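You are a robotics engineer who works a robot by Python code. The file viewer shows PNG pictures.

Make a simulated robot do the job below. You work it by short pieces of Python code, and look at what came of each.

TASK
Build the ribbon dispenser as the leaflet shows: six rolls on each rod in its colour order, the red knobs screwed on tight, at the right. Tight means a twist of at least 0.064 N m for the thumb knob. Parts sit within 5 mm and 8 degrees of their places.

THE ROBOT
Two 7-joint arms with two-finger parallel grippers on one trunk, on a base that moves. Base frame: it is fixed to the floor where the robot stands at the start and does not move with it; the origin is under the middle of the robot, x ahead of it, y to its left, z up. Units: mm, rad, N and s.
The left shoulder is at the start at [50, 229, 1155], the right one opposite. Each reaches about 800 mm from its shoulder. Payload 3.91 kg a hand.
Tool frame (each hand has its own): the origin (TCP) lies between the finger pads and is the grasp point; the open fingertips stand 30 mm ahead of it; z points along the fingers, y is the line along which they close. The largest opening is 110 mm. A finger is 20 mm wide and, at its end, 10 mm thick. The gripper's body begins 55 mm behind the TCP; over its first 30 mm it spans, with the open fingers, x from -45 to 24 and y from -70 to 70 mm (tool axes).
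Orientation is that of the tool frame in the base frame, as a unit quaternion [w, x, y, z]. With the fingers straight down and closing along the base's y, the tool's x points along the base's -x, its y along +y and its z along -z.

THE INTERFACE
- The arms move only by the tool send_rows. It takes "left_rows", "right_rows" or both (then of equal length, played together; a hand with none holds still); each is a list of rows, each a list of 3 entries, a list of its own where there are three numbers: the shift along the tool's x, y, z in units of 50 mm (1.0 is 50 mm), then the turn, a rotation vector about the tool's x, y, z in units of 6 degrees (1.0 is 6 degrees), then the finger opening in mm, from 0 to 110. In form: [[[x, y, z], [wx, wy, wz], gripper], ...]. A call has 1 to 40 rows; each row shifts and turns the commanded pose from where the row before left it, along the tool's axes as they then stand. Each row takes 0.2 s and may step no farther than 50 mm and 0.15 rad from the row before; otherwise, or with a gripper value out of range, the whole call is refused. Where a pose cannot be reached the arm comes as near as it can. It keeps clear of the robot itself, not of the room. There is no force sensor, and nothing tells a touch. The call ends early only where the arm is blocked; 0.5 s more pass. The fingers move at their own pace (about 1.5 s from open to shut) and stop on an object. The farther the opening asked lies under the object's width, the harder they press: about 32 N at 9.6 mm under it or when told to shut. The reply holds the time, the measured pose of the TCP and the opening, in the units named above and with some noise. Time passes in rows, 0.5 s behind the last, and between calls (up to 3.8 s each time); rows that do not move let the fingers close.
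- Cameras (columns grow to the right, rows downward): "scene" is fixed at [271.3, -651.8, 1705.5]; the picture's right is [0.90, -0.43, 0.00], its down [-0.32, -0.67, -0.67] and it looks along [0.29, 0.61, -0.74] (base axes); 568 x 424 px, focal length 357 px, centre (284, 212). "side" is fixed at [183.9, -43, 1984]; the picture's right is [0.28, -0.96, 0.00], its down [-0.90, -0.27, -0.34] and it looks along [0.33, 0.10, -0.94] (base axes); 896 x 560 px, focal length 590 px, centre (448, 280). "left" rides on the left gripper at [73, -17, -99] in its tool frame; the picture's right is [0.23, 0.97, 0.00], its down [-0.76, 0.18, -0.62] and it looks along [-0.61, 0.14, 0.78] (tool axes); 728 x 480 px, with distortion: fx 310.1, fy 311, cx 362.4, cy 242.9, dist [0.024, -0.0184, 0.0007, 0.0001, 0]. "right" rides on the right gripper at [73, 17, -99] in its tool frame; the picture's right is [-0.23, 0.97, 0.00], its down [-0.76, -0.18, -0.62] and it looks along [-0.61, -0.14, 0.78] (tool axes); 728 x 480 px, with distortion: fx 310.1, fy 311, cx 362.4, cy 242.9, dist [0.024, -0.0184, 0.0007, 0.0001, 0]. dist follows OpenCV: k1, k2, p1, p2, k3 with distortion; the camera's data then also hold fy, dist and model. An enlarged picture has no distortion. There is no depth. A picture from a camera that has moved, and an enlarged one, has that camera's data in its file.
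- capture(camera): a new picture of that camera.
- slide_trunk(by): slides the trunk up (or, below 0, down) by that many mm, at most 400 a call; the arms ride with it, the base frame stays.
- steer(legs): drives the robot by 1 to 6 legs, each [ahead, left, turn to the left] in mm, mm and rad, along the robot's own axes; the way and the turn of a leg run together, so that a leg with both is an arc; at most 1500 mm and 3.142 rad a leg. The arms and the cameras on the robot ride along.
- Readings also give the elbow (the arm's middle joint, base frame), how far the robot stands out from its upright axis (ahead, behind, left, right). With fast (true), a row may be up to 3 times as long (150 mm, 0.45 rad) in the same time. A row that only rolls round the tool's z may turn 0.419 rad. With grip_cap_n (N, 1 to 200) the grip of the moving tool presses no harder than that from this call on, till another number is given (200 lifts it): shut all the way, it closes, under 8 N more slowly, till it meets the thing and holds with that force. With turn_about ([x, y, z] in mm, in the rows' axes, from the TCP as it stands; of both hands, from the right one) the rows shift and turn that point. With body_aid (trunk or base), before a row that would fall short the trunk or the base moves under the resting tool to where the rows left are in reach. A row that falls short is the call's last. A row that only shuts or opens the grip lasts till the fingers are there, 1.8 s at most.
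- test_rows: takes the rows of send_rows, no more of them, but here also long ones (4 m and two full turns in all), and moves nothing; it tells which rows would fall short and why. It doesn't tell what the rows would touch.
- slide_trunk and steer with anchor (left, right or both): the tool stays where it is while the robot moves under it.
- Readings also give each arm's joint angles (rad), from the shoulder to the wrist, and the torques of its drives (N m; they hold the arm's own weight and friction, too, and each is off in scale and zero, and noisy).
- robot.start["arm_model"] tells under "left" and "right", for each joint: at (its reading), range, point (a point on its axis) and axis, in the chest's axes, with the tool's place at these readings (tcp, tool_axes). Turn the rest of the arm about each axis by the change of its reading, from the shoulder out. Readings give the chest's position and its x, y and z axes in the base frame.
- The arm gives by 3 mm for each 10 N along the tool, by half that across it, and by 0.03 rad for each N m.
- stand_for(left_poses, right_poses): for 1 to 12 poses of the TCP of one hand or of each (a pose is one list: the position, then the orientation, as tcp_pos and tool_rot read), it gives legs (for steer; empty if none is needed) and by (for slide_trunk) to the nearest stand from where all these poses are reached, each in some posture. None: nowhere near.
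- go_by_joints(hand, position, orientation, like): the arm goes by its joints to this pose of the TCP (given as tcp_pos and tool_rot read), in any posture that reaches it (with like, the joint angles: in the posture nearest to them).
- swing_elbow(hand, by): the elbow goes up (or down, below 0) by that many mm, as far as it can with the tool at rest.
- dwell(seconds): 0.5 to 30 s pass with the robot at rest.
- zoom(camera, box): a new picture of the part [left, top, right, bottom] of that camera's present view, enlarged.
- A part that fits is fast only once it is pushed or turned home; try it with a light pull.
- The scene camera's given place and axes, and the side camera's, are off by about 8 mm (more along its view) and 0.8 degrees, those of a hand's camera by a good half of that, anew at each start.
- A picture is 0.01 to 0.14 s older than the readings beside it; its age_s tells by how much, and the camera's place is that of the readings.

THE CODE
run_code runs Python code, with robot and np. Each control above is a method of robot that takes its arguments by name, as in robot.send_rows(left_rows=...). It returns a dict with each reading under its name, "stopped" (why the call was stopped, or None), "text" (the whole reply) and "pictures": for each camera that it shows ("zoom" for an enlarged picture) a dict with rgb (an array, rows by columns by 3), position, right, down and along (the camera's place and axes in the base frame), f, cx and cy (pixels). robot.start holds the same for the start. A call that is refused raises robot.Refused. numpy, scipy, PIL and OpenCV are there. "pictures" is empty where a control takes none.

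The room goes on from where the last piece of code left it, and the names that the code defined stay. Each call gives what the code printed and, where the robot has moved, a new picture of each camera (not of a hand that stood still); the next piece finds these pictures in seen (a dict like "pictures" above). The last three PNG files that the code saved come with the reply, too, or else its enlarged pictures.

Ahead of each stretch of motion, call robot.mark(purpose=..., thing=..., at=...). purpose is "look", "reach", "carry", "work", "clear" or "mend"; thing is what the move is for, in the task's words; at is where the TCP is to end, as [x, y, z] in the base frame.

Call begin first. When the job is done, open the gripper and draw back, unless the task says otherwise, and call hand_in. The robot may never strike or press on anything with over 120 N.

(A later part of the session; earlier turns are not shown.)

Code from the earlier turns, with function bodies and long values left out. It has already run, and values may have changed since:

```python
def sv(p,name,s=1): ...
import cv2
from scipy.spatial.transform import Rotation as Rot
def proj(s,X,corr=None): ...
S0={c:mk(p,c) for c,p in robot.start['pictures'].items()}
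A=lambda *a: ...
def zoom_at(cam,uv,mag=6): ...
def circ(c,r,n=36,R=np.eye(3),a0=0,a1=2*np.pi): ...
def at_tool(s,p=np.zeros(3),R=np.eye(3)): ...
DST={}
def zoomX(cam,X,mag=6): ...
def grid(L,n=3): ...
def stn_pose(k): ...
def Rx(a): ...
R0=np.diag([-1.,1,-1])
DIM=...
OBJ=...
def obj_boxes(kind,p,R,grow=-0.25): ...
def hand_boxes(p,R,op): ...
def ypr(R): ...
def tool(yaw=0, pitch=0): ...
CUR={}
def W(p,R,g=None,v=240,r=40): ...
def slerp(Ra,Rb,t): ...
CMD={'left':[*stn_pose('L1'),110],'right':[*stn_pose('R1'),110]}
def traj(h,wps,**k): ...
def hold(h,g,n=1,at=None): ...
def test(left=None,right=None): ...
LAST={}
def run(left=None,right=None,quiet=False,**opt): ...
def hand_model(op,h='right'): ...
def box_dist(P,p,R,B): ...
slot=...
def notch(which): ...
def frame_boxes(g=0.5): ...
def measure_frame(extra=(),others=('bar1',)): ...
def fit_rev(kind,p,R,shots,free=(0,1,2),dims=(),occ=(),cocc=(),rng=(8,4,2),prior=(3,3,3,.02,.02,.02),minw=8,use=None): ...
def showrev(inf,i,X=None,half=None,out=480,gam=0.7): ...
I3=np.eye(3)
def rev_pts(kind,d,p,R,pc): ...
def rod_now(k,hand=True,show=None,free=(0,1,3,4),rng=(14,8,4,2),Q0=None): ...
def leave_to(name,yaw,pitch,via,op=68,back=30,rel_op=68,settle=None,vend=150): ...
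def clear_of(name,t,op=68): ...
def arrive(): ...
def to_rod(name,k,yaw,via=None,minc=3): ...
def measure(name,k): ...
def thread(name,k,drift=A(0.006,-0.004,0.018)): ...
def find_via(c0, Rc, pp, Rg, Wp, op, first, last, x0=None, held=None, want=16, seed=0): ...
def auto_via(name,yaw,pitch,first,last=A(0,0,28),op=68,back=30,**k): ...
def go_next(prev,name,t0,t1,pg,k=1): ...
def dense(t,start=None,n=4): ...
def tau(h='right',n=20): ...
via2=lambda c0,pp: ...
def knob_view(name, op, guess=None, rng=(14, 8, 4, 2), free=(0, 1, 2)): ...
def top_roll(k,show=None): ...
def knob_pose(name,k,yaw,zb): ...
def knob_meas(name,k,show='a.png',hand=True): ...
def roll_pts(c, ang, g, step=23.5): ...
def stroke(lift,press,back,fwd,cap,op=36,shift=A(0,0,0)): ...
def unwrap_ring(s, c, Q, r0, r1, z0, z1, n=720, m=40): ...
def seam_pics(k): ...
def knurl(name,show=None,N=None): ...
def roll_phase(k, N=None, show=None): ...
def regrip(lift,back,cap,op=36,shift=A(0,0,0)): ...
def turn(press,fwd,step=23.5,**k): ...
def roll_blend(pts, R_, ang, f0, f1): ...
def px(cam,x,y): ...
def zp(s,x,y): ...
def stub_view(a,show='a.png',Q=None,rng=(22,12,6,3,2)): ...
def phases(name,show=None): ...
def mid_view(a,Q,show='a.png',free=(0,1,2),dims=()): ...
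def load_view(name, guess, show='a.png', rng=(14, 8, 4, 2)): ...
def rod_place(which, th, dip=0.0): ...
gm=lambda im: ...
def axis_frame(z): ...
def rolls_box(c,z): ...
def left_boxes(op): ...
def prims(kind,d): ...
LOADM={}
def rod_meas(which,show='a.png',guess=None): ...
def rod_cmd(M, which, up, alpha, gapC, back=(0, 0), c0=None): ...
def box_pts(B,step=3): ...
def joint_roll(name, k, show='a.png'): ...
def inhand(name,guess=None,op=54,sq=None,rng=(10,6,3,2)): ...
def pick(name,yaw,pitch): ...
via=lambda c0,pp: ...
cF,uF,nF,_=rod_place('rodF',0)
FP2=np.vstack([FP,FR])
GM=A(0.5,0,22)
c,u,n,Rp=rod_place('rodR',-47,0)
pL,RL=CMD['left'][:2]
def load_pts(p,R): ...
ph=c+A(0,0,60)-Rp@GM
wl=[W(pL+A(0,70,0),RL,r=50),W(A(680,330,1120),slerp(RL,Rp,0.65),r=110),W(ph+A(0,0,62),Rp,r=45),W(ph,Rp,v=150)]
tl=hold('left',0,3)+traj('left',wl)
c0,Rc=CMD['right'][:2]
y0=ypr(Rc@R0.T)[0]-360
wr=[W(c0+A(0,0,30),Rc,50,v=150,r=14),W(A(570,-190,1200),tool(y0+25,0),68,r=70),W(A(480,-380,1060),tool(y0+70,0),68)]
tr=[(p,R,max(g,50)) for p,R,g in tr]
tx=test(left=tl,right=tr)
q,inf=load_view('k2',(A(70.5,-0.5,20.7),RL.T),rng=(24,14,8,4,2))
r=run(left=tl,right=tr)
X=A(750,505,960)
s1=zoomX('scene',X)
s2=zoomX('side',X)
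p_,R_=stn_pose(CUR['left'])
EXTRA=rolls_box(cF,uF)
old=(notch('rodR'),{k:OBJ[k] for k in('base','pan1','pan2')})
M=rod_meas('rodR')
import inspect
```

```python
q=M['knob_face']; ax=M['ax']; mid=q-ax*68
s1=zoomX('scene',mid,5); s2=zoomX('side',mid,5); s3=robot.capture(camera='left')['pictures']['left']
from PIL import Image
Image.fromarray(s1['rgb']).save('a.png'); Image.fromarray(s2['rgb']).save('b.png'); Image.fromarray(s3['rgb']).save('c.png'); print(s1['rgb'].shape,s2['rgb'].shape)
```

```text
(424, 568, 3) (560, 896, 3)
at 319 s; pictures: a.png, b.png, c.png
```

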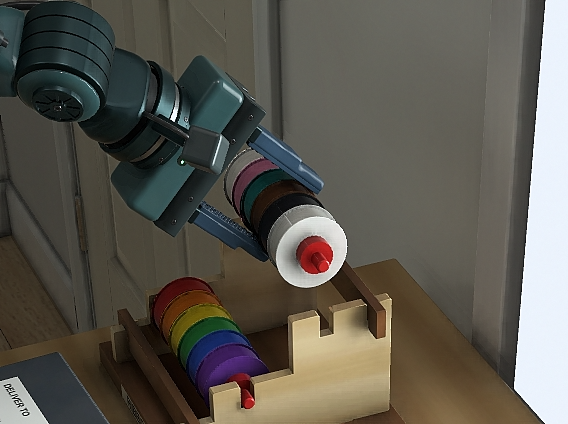

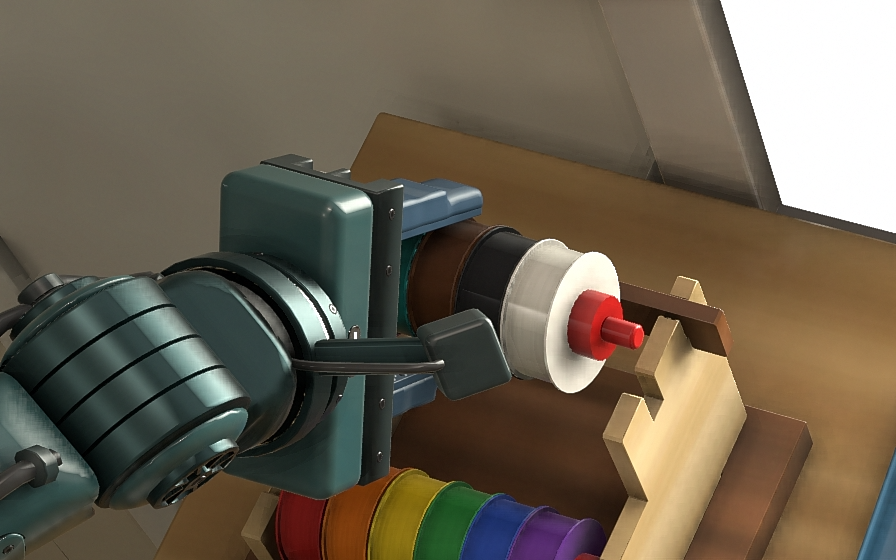

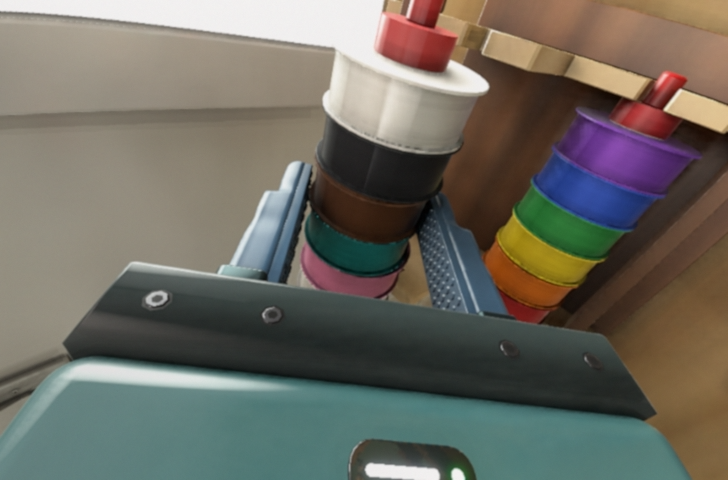

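```python
for k in ('knob','mid','roll'): print(k,prims(k,DIM[k]))
print(LOADM['k'])
```

```text
knob ([('c', 0, 12.719163921438838, 't', 36), ('c', -9.74725120470938, 12.719163921438838, 'b', 36), ('s', -8.74725120470938, -1, 12.719163921438838, 5), ('s', 2, 11.89856815461972, 4.877943978462594, 6), ('c', 13.39856815461972, 4.577943978462594, 't', 16)], [(-9.44725120470938, -0.3, 12.219163921438838), (0, 12.89856815461972, 4.677943978462594)])
mid ([('s', -17, -3, 26.4, 5), ('s', 3, 17, 26.4, 5), ('s', 23, 37, 26.4, 5), ('s', 43, 57, 26.4, 5), ('c', -19.0, 27.8, 'b', 60), ('c', 0.9, 27.8, 'b', 60), ('c', 20.799999999999997, 27.8, 'b', 60), ('c', 40.699999999999996, 27.8, 'b', 60), ('c', 59.7, 27.8, 'b', 60)], [(-60, 60, 24)])
roll ([('c', 0, 27.8025544726917, 't', 48), ('c', 0, 11.85059133998218, 't', 24), ('c', -19.8, 27.8025544726917, 'b', 48)], [(-18.8, -0.3, 26.0025544726917)])
(array([69.87,  0.23, 18.63]), array([[-0.01,  0.02,  1.  ],
       [ 0.  , -1.  ,  0.02],
       [ 1.  ,  0.  ,  0.01]]))
at 319 s; pictures: none, as the robot has not moved
```

```python
_prD=prims
def prims(kind,d):
    if kind=='stack': # origin at the joint of rolls 3 and 4, z toward the knob
        return [('s',z+3,z+17,d['rr'],5) for z in(-59.7,-39.8,-19.9,0,19.9,39.8)]+[('c',z+d['o'],27.8,'b',72) for z in(-39.8,-19.9,0,19.9,39.8)]+[('c',59.7,27.8,'t',72),('c',-59.5,27.8,'b',72)],[(-58.5,59.2,25.3),(59,69.4,12.5),(69,83,4.9)]
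    return _prD(kind,d)
DIM['stack']=dict(rr=26.4,o=0.0)
gk,Qk=LOADM['k']
a0=gk-Qk[:,2]*69.45
sL=[at_tool(zoom_at('left',proj(at_tool(S0['left']),a0+A(28,0,0)),1.6))]
B=hand_boxes(np.zeros(3),I3,LAST['left_opening']+1)
for start in (Qk,np.array([[0,0,1.],[0,-1,0],[1,0,0]]),Rot.from_rotvec(np.radians([0,2.5,0])).as_matrix()@np.array([[0,0,1.],[0,-1,0],[1,0,0]])):
    q,Q,d,infL=fit_rev('stack',gk-start[:,2]*69.45,start,sL,free=(0,1,2,4,5),dims=('o',),rng=(12,6,3,2),occ=B[:1]+B[2:],prior=(4,4,4,.05,.05,.05))
    print('stack in tool',q,np.degrees(Q[1:,2]),d,infL['n'],infL['mad'],'knob face',q+Q[:,2]*69.45)
sv(showrev(infL,0,q+A(25,0,0),62,900),'a.png')
aL,QL=q,Q
p_,R_=stn_pose(CUR['left']); F=M['F']
print('by hand cam',p_+R_@aL,np.degrees((R_@QL[:,2])@F)[[0,2]])
X=p_+R_@aL; sh=[zoomX('scene',X),zoomX('side',X)]
hb=[(p_,R_,lo,hi) for lo,hi in hand_model(LAST['left_opening'],'left')]
for oc in (hb,hb[:2]):
    q,Q,d,infF=fit_rev('stack',X,R_@QL,sh,free=(0,1,2,3,5),dims=('o',),rng=(8,4,2,2),occ=oc,prior=(4,4,4,.05,.05,.05))
    print('by fixed',q,np.degrees(Q[:,2]@F)[[0,2]],d,infF['n'],infF['mad'],'knob face',q+Q[:,2]*69.45)
sv(grid([showrev(infF,0,q,80,700),showrev(infF,1,q,80,700)]),'b.png'); print(hand_model(53.5,'left'))
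```

```text
stack in tool [ 0.82  0.48 23.  ] [ 0.33 -3.12] {'rr': 26.4, 'o': 0.28273108869420943} [167] [0.44] knob face [70.16  0.89 19.21]
stack in tool [ 0.83  0.46 22.94] [ 0.32 -3.13] {'rr': 26.4, 'o': 0.2920739580038915} [169] [0.49] knob face [70.17  0.85 19.15]
stack in tool [ 0.81  0.49 23.01] [ 0.32 -3.11] {'rr': 26.4, 'o': 0.2753957999190084} [168] [0.45] knob face [70.15  0.88 19.23]
by hand cam [ 759.1   498.91 1003.  ] [-2.7   2.03]
by fixed [ 758.16  499.68 1002.38] [-1.99  2.47] {'rr': 26.4, 'o': -0.7920309110685146} [217, 76] [0.44, 0.35] knob face [ 753.91  430.43 1005.37]
by fixed [ 758.2   499.63 1002.57] [-2.05  2.37] {'rr': 26.4, 'o': -0.8614090517876831} [289, 139] [0.52, 0.47] knob face [ 753.87  430.37 1005.44]
[(array([-45., -70., -85.]), array([ 24.,  70., -55.])), (array([ -48.,  -62., -130.]), array([ 32.,  62., -85.])), (array([ -50.,  -50., -240.]), array([  50.,   50., -130.])), (array([  24.,  -37., -140.]), array([100.,   3., -88.])), (array([-10.  , -36.75,   4.  ]), array([ 10.  , -26.75,  30.5 ])), (array([-10.  , -42.75, -40.  ]), array([ 10.  , -26.75,   4.  ])), (array([-16.  , -42.75, -55.  ]), array([ 18.  , -26.75, -38.  ])), (array([-10.  ,  26.75,   4.  ]), array([10.  , 36.75, 30.5 ])), (array([-10.  ,  26.75, -40.  ]), array([10.  , 42.75,  4.  ])), (array([-16.  ,  26.75, -55.  ]), array([ 18.  ,  42.75, -38.  ]))]
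at 319 s; pictures: a.png
```

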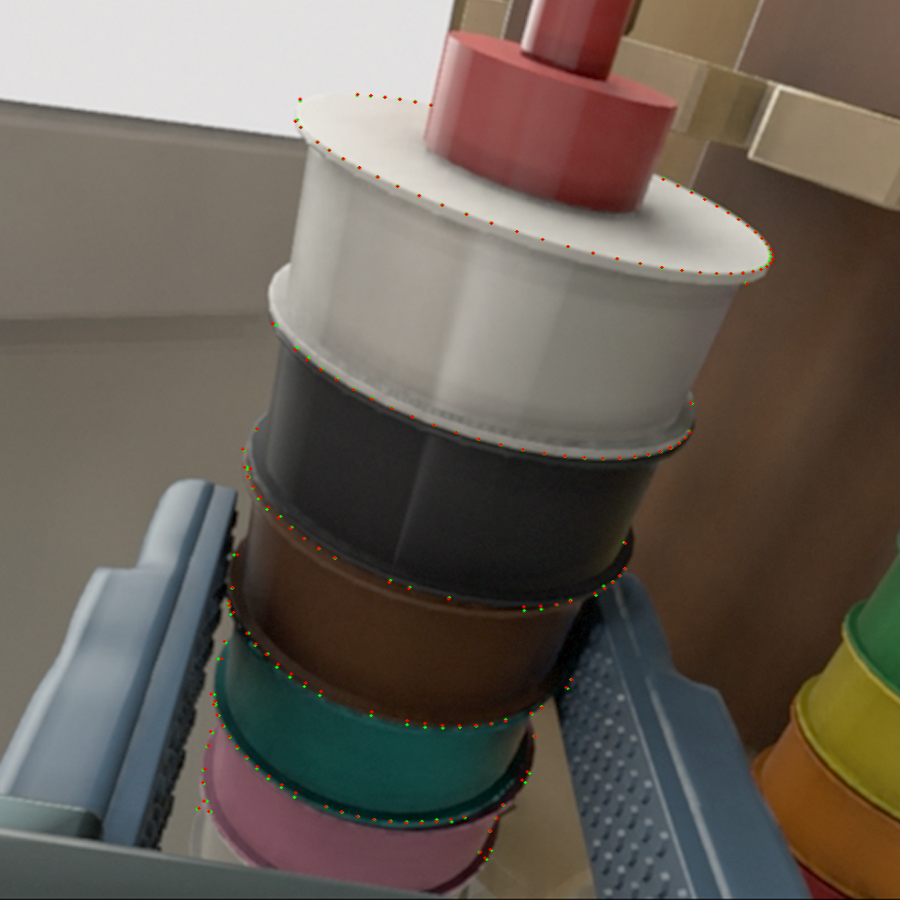

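```python
LOADM['s']=(aL,QL)
def rod_meas2(which,show='a.png'):
    p_,R_=stn_pose(CUR['left']); op=LAST['left_opening']; hb=left_boxes(op); fb=frame_boxes(0.8)+[b for o in('bar1','bar2') for b in obj_boxes(*OBJ[o],1)]+EXTRA
    c,u,n,_=rod_place(which,0); F=np.stack([n,-u,np.cross(n,-u)],1); B=hand_boxes(np.zeros(3),I3,op+1)
    a0,Q0=LOADM['s']; sL=[at_tool(zoom_at('left',proj(at_tool(S0['left']),a0+A(28,0,0)),1.6))]
    aL,QL,_,infL=fit_rev('stack',a0,Q0,sL,free=(0,1,2,4,5),dims=('o',),rng=(12,6,3,2),occ=B[:1]+B[2:],prior=(4,4,4,.05,.05,.05)); LOADM['s']=(aL,QL)
    gk=aL+QL[:,2]*69.2; s=[at_tool(zoom_at('left',proj(at_tool(S0['left']),gk),4.5))]
    gk,Qk,_,inf0=fit_rev('knob',gk,QL,s,free=(0,1,2),rng=(14,8,4,2),prior=(4,4,4,.02,.02,.02)); LOADM['k']=(gk,Qk)
    q0,Q0=p_+R_@gk,R_@Qk; X=q0-Q0[:,2]*55; sh=[zoomX('scene',X),zoomX('side',X)]
    q,Q,_,inf=fit_rev('knob',q0,Q0,sh,free=(0,1,2),occ=hb+fb,rng=(12,6,3,2),prior=(4,4,4,.01,.01,.01))
    DST[CUR['left']][:3]+=q-q0; p_,R_=stn_pose(CUR['left']); hb=[(p_,R_,lo,hi) for lo,hi in hand_model(op,'left')]
    m,Qm,d,infF=fit_rev('stack',p_+R_@aL,R_@QL,sh,free=(0,1,2,3,5),dims=('o',),rng=(6,4,2,2),occ=hb+fb,prior=(4,4,4,.05,.05,.05))
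    ax=Qm[:,2]+Q0[:,2]; ax/=np.linalg.norm(ax)
    a,b=notch(which); a=a+A(0,0,4.94); b=b+A(0,0,4.94)
    pin=q+ax*5; col=q-ax*137.45; stub=col-ax*5; t=DIM['panel']['t']
    out=dict(knob_face=q,ax=ax,pin=(pin-b)@F,stub=(stub-a)@F,gapK=((q-b)@F)[1]-t/2,gapC=-((col-a)@F)[1]-t/2,F=F,sh=sh)
    print('in hand: knob',gk,'stack',aL,np.degrees(QL[1:,2]),infL['mad'],inf0['mad'],'| axis fixed',np.degrees(Qm[:,2]@F)[[0,2]],'hand',np.degrees(Q0[:,2]@F)[[0,2]],'knob-stack',(q-m-Qm[:,2]*69.45)@F,inf['n'],inf['mad'],infF['n'],infF['mad'])
    print('pin: back %.2f up %.2f | stub: back %.2f up %.2f | gap at knob %.2f, at collar %.2f (inner width %.2f)'%(out['pin'][0],out['pin'][2],out['stub'][0],out['stub'][2],out['gapK'],out['gapC'],np.linalg.norm(b-a)-t))
    if show: sv(grid([showrev(inf,0,q,28),showrev(inf,1,q,28),showrev(inf0,0,half=22),showrev(infF,0,m,80),showrev(infF,1,m,80),showrev(infL,0,aL+A(25,0,0),62)]),show)
    return out
M=rod_meas2('rodR')
for nm in('pan1','pan2'): print(nm,OBJ[nm][1],np.degrees(Rot.from_matrix(OBJ[nm][2]@slot(1 if nm=='pan1' else -1)[1].T).as_rotvec()))
print(notch('rodR'),notch('rodF'))
```

```text
in hand: knob [70.46  0.16 18.19] stack [ 0.8   0.46 23.01] [ 0.33 -3.12] [0.45] [0.61] | axis fixed [-1.9   2.27] hand [-2.71  2.03] knob-stack [-0.07 -0.91  1.15] [83, 80] [0.22, 0.25] [227, 76] [0.41, 0.37]
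pin: back -5.21 up 59.48 | stub: back 0.72 up 53.94 | gap at knob -4.47, at collar 5.01 (inner width 137.79)
pan1 [727.14 577.96 860.35] [ 0.61 -0.05 -0.27]
pan2 [723.46 430.69 860.22] [ 0.07 -0.2  -0.23]
[array([762.76, 575.87, 942.37]), array([758.86, 429.4 , 942.35])] [array([697.16, 578.58, 896.62]), array([693.39, 431.63, 896.4 ])]
at 319 s; pictures: a.png
```

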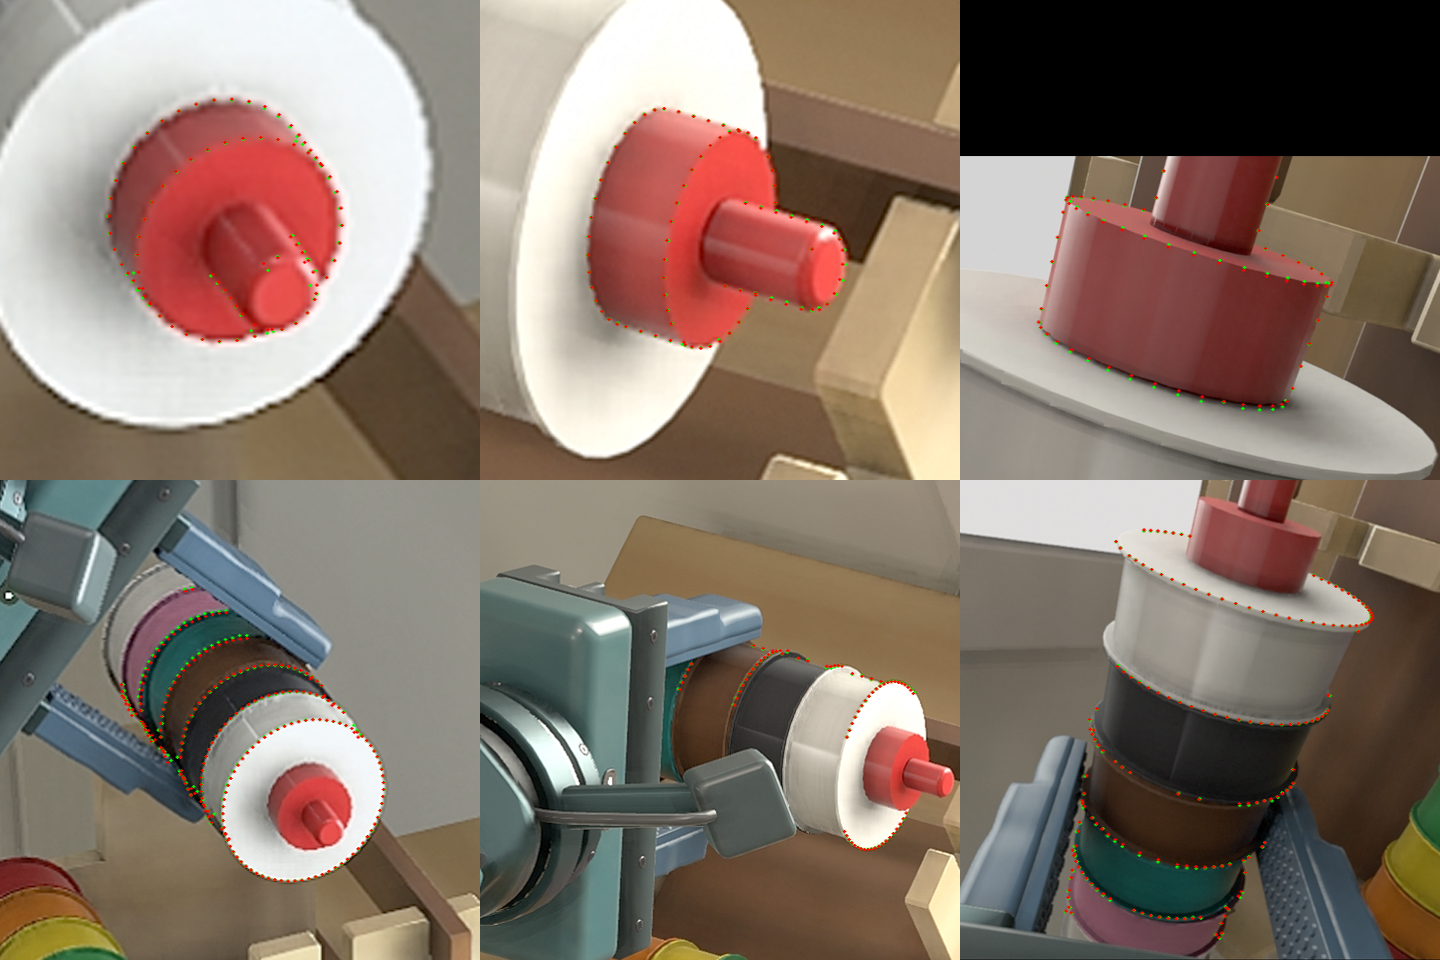

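```python
def rod_pts(p,R):
    aL,QL=LOADM['s']
    return np.vstack([circ((0,0,z),r_,36)[0] for z,r_ in[(z,27.8) for z in np.linspace(-60,60,13)]])@(R@QL).T+p+R@aL
off=stn_pose(CUR['left'])[0]-CMD['left'][0]; dR=stn_pose(CUR['left'])[1]@CMD['left'][1].T
fbx=frame_boxes(0)+[b for o in('bar1','bar2') for b in obj_boxes(*OBJ[o],0)]
for up,al,g in((45,3,3.5),(30,4,3),(20.5,4,3),(20,4,-0.7),(12,1.8,-0.2),(-1,0,0.1)):
    p,R=rod_cmd(M,'rodR',up,al,g); pm,Rm=p+off,dR@R
    print(up,al,g,p,'hand',box_dist(FP2,pm,Rm,hand_model(53.5,'left')).round(1),'open61',box_dist(FP2,pm,Rm,hand_model(61,'left')).min().round(1),'rolls',min(box_dist(rod_pts(pm,Rm),b[0],b[1],[(b[2],b[3])]).min() for b in fbx).round(1))
p1,R1=rod_cmd(M,'rodR',36,4,3.0); p2,R2=rod_cmd(M,'rodR',21,4,3.0)
T=traj('left',[W(p1,R1,v=60,r=8),W(p2,R2,v=30)]); print(len(T)); print(test(left=T))
```

```text
45 3 3.5 [ 747.    504.84 1014.47] hand [ 76.6 107.3 153.6 120.7  47.5  71.  107.5  46.6  52.2  77.7] open61 46.6 rolls 10.6
30 4 3 [ 747.02  505.67 1000.73] hand [ 63.4  94.3 140.7 109.5  34.   58.6  96.6  39.7  39.1  63.8] open61 35.6 rolls 5.6
20.5 4 3 [747.02 505.67 991.23] hand [ 55.   85.9 132.5 101.2  25.1  50.6  88.7  32.8  30.2  54.3] open61 26.7 rolls 5.6
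20 4 -0.7 [747.12 509.37 990.73] hand [ 54.5  85.5 132.  100.8  24.6  50.1  86.4  32.4  29.8  53.9] open61 26.3 rolls 6.1
12 1.8 -0.2 [747.08 508.17 979.95] hand [ 45.1  76.  122.2  89.3  15.3  41.7  79.7  24.8  20.4  43.4] open61 16.3 rolls 5.5
-1 0 0.1 [747.05 507.36 964.65] hand [ 31.8  62.2 107.8  75.5   4.5  30.9  66.7  13.9   7.9  27.5] open61 4.1 rolls 5.5
5
every row is in reach
at 319 s; pictures: scene, side
```

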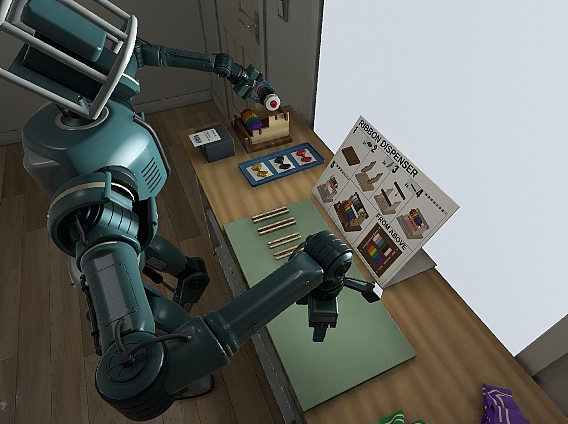

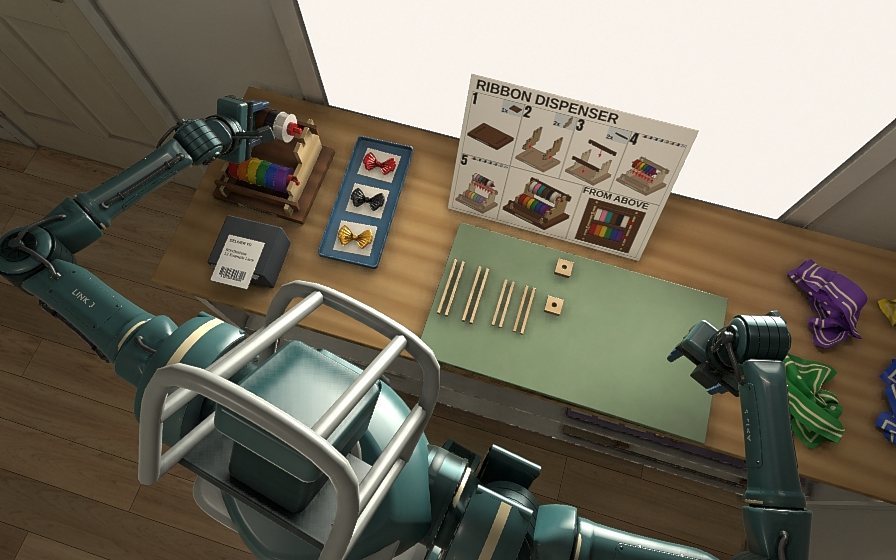

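```python
robot.mark(purpose='carry',thing='rear rod with its six rolls, into the rear notches',at=[747.0,507.4,964.7])
r=run(left=T)
M=rod_meas2('rodR')
```

```text
L144 t 320.1 pos [745.5 504.  989.1] err [-1.52 -1.67 -2.63] rot err [-0.09  0.14 -0.02] open 53.5 q [1.37, 1.45, -1.597, 1.766, 0.953, -0.668, 2.389] tau [8.33, 2.75, 7.84, 0.64, -0.34, 0.79, 0.01] chest z 1197.5
in hand: knob [70.51  0.12 18.15] stack [ 0.64  1.23 22.01] [-0.05 -2.54] [0.51] [0.21] | axis fixed [1.05 3.24] hand [0.47 3.7 ] knob-stack [ 0.14 -0.9   0.91] [84, 81] [0.2, 0.2] [213, 78] [0.45, 0.36]
pin: back 1.51 up 31.15 | stub: back -0.44 up 22.21 | gap at knob -1.86, at collar 2.47 (inner width 137.79)
at 320 s; pictures: scene, left, side, a.png
```

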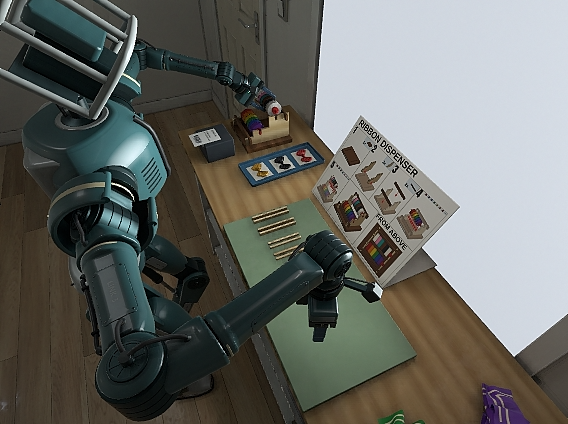

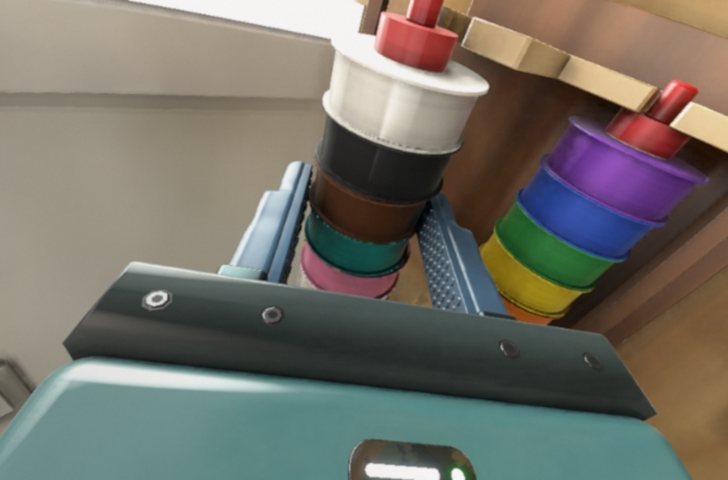

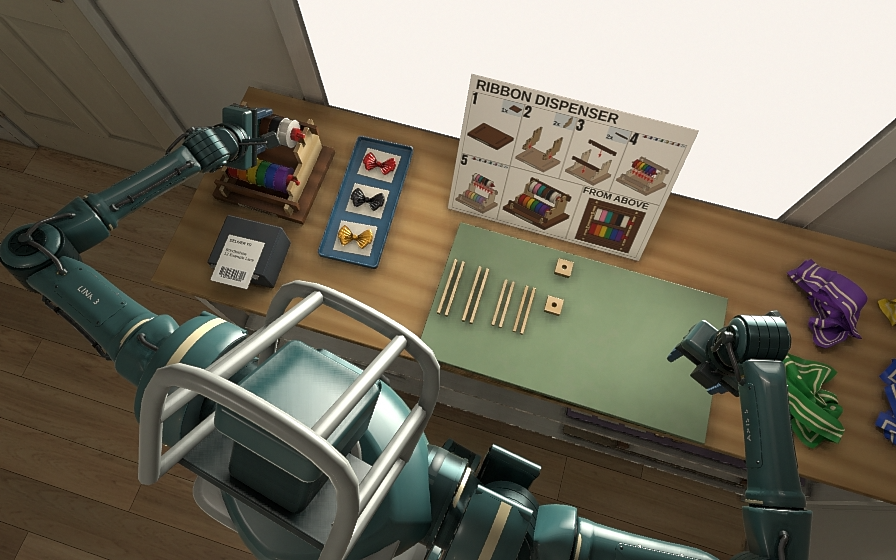

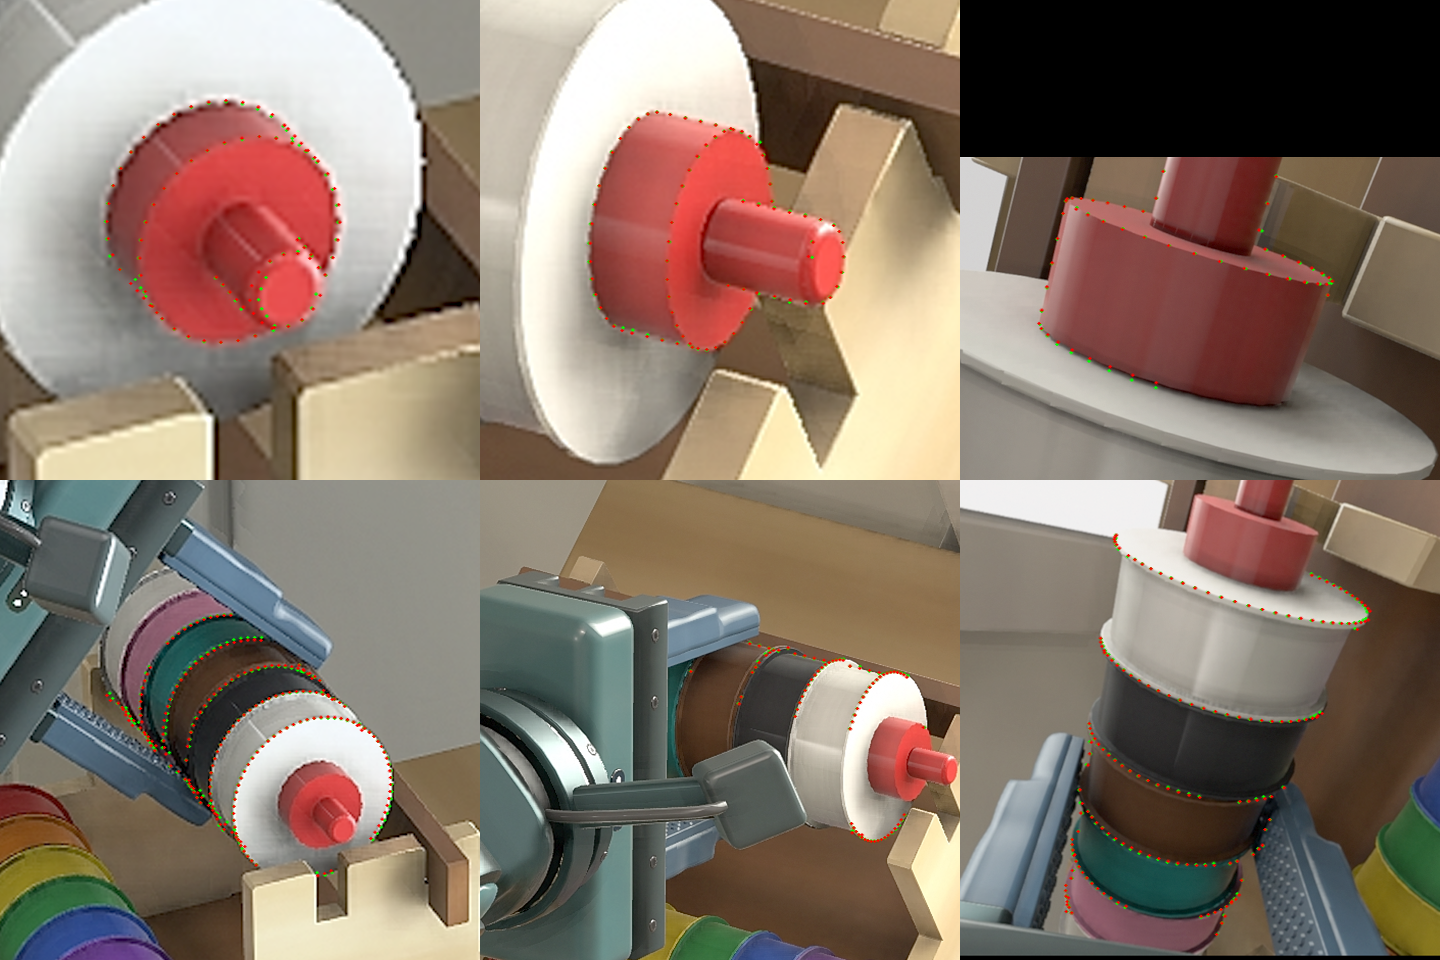

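```python
p1,R1=rod_cmd(M,'rodR',20.5,3.6,-0.6,back=(-0.3,0))
print(p1-CMD['left'][0])
r=run(left=traj('left',[W(p1,R1,v=12,r=4)]))
M=rod_meas2('rodR')
```

```text
[-0.6   3.29 -1.57]
L145 t 321.3 pos [746.5 507.1 988.3] err [ 0.07 -1.86 -1.87] rot err [0.16 0.09 0.14] open 53.5 q [1.368, 1.454, -1.597, 1.754, 0.976, -0.656, 2.358] tau [7.93, 2.01, 7.67, 0.3, -0.31, 0.76, 0.02] chest z 1197.6
in hand: knob [70.49  0.14 18.41] stack [ 0.38  1.26 22.41] [-0.06 -2.21] [0.62] [0.29] | axis fixed [0.5  3.03] hand [0.24 3.36] knob-stack [ 0.12 -0.96  0.99] [86, 83] [0.26, 0.25] [215, 74] [0.35, 0.46]
pin: back 1.30 up 30.85 | stub: back 0.35 up 22.63 | gap at knob 1.01, at collar -0.46 (inner width 137.79)
at 321 s; pictures: scene, side, a.png
```

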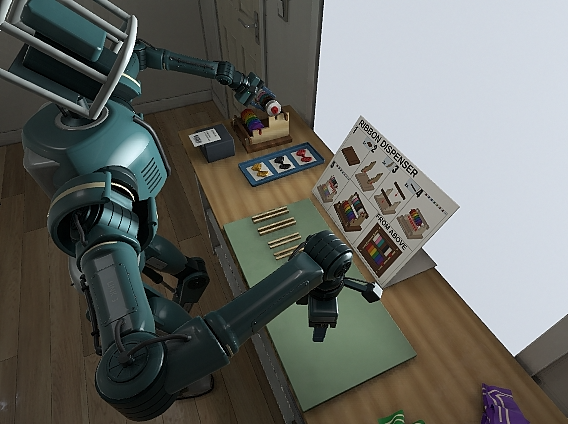

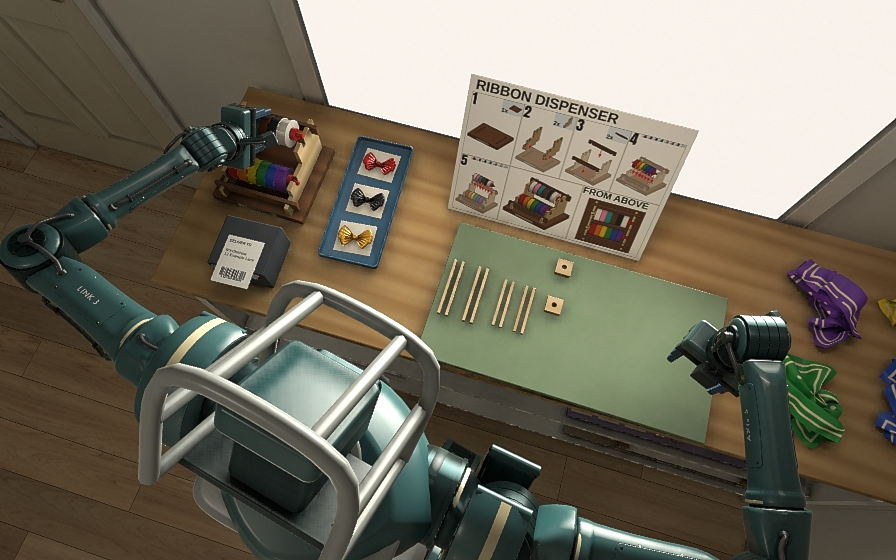

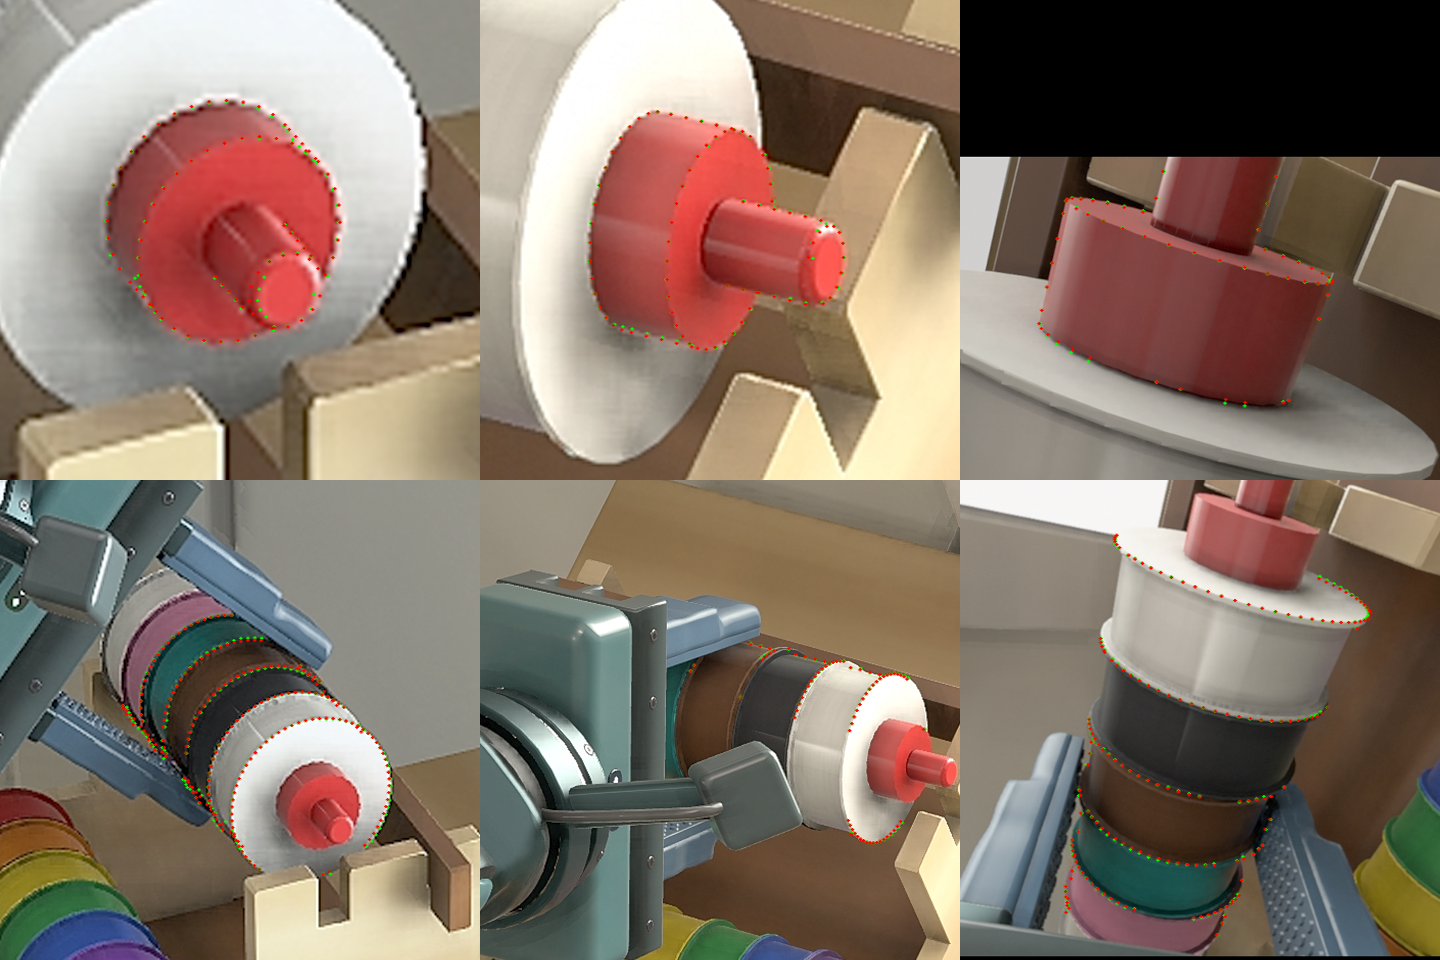

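```python
p1,R1=rod_cmd(M,'rodR',19.5,3.0,-0.5,back=(-0.3,-0.3)); p2,R2=rod_cmd(M,'rodR',11,1.8,-0.4,back=(-0.2,-0.2))
print(p1-CMD['left'][0],p2-CMD['left'][0])
r=run(left=traj('left',[W(p1,R1,v=12,r=4),W(p2,R2,v=20,r=4)]))
M=rod_meas2('rodR')
```

```text
[-1.12  0.11 -3.38] [ -1.03  -0.36 -13.38]
L146 t 323.3 pos [745.6 507.8 975.9] err [ 0.2  -0.8  -0.88] rot err [-0.05 -0.04  0.23] open 53.1 q [1.34, 1.445, -1.607, 1.751, 0.915, -0.635, 2.396] tau [6.87, 1.88, 5.85, 0.83, -0.22, 0.31, -0.25] chest z 1197.6
in hand: knob [70.96 -4.86 13.81] stack [ 1.76  0.09 22.51] [-3.24 -5.77] [0.46] [0.29] | axis fixed [-0.16  6.84] hand [-0.49  6.93] knob-stack [-0.   -0.45  1.  ] [82, 79] [0.25, 0.19] [189, 79] [0.3, 0.28]
pin: back -0.04 up 24.41 | stub: back 0.80 up 6.69 | gap at knob 0.53, at collar 0.81 (inner width 137.79)
at 325 s; pictures: scene, left, side, a.png
```

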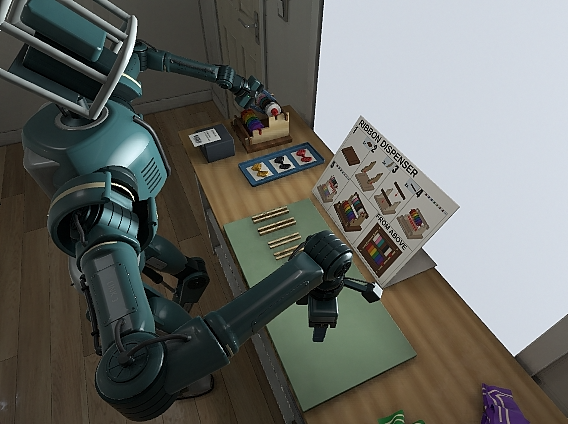

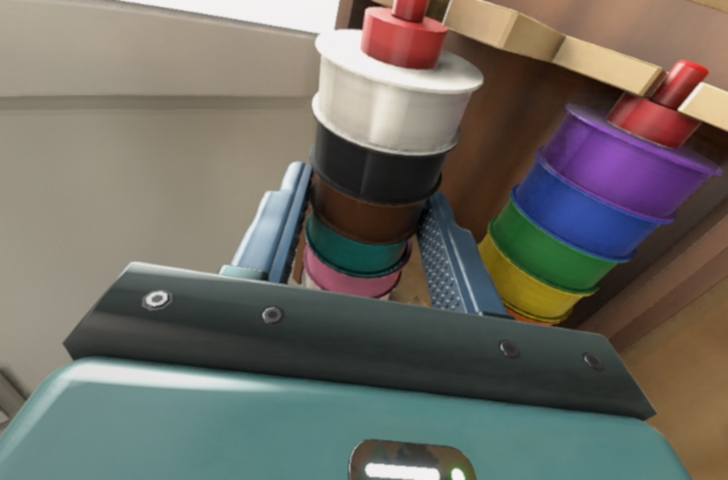

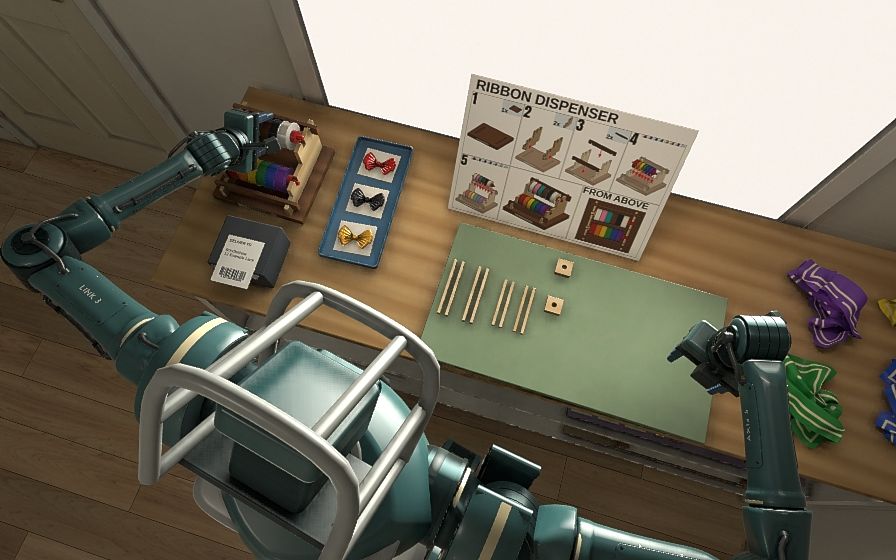

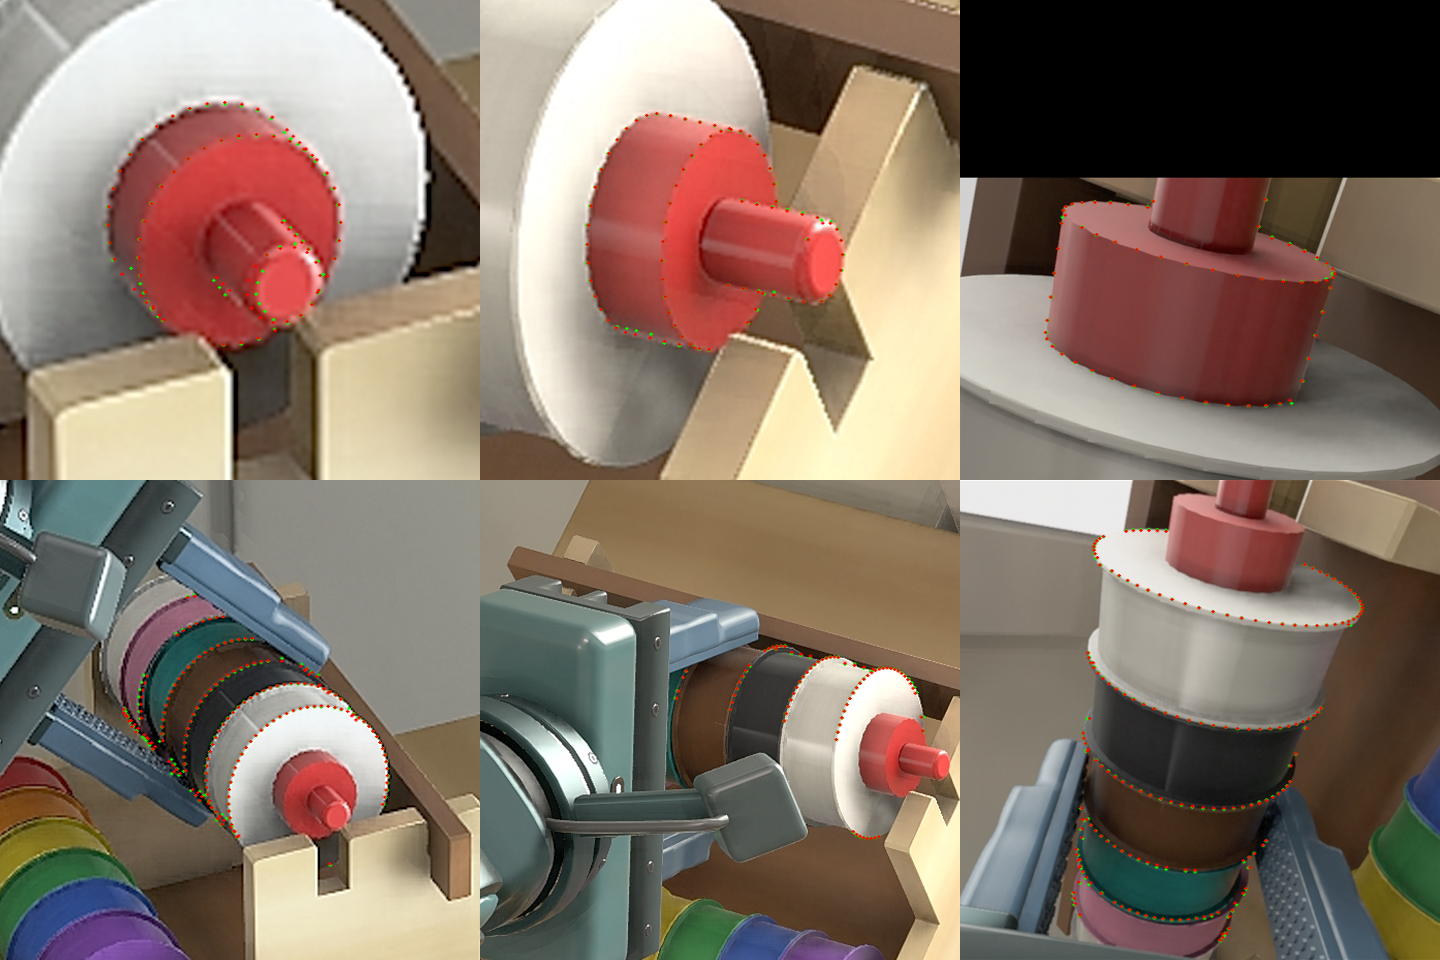

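```python
gk,Qk=LOADM['k']
s=at_tool(zoom_at('left',proj(at_tool(S0['left']),gk+A(-3,8,5)),3.2))
Image.fromarray(s['rgb']).resize((1456,960),Image.LANCZOS).save('a.png')
old={k:OBJ[k] for k in('base','pan1','pan2')}
p_,R_=stn_pose(CUR['left']); aL,QL=LOADM['s']
rb=[(p_+R_@aL,R_@QL,A(-28,-28,-64),A(28,28,60)),(p_+R_@aL,R_@QL,A(-13,-13,59),A(13,13,70.5)),(p_+R_@aL,R_@QL,A(-5.5,-5.5,70),A(5.5,5.5,85))]
sh=measure_frame(extra=left_boxes(53.1)+EXTRA+rb,others=('bar1','bar2'))
for k in old: print(k,OBJ[k][1]-old[k][1],np.degrees(Rot.from_matrix(OBJ[k][2]@old[k][2].T).as_rotvec()))
print(notch('rodR'))
Image.fromarray(zoomX('side',A(745,470,950),6)['rgb']).save('b.png')
```

```text
base [ 0.02 -0.02  0.  ] [-0.02  0.    0.  ] [7, 185, 199, 263, 244, 259, 70, 221] [0.19, 0.62, 0.18, 0.67, 0.26, 0.69, 0.26, 0.6]
pan1 [-0.39  0.3   0.8 ] [ 0.32 -0.01  1.41] [6, 48, 6, 41, 6, 49, 0, 48] [0.28, 0.2, 0.62, 0.2, 0.25, 0.2, None, 0.18]
pan2 [-0.23 -0.29  0.67] [-0.23 -0.19  0.46] [128, 217, 182, 216, 165, 217, 132, 217] [0.32, 0.42, 0.28, 0.48, 0.29, 0.49, 0.27, 0.4]
base [ 0.02 -0.02  0.  ] [ 0.    0.   -0.02]
pan1 [0.36 0.68 0.  ] [ 0.8  -0.    0.57]
pan2 [-0.15 -0.03  0.  ] [ 0.38 -0.   -0.02]
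[array([763.14, 575.77, 942.34]), array([758.71, 428.82, 942.34])]
at 326 s; pictures: a.png, b.png
```

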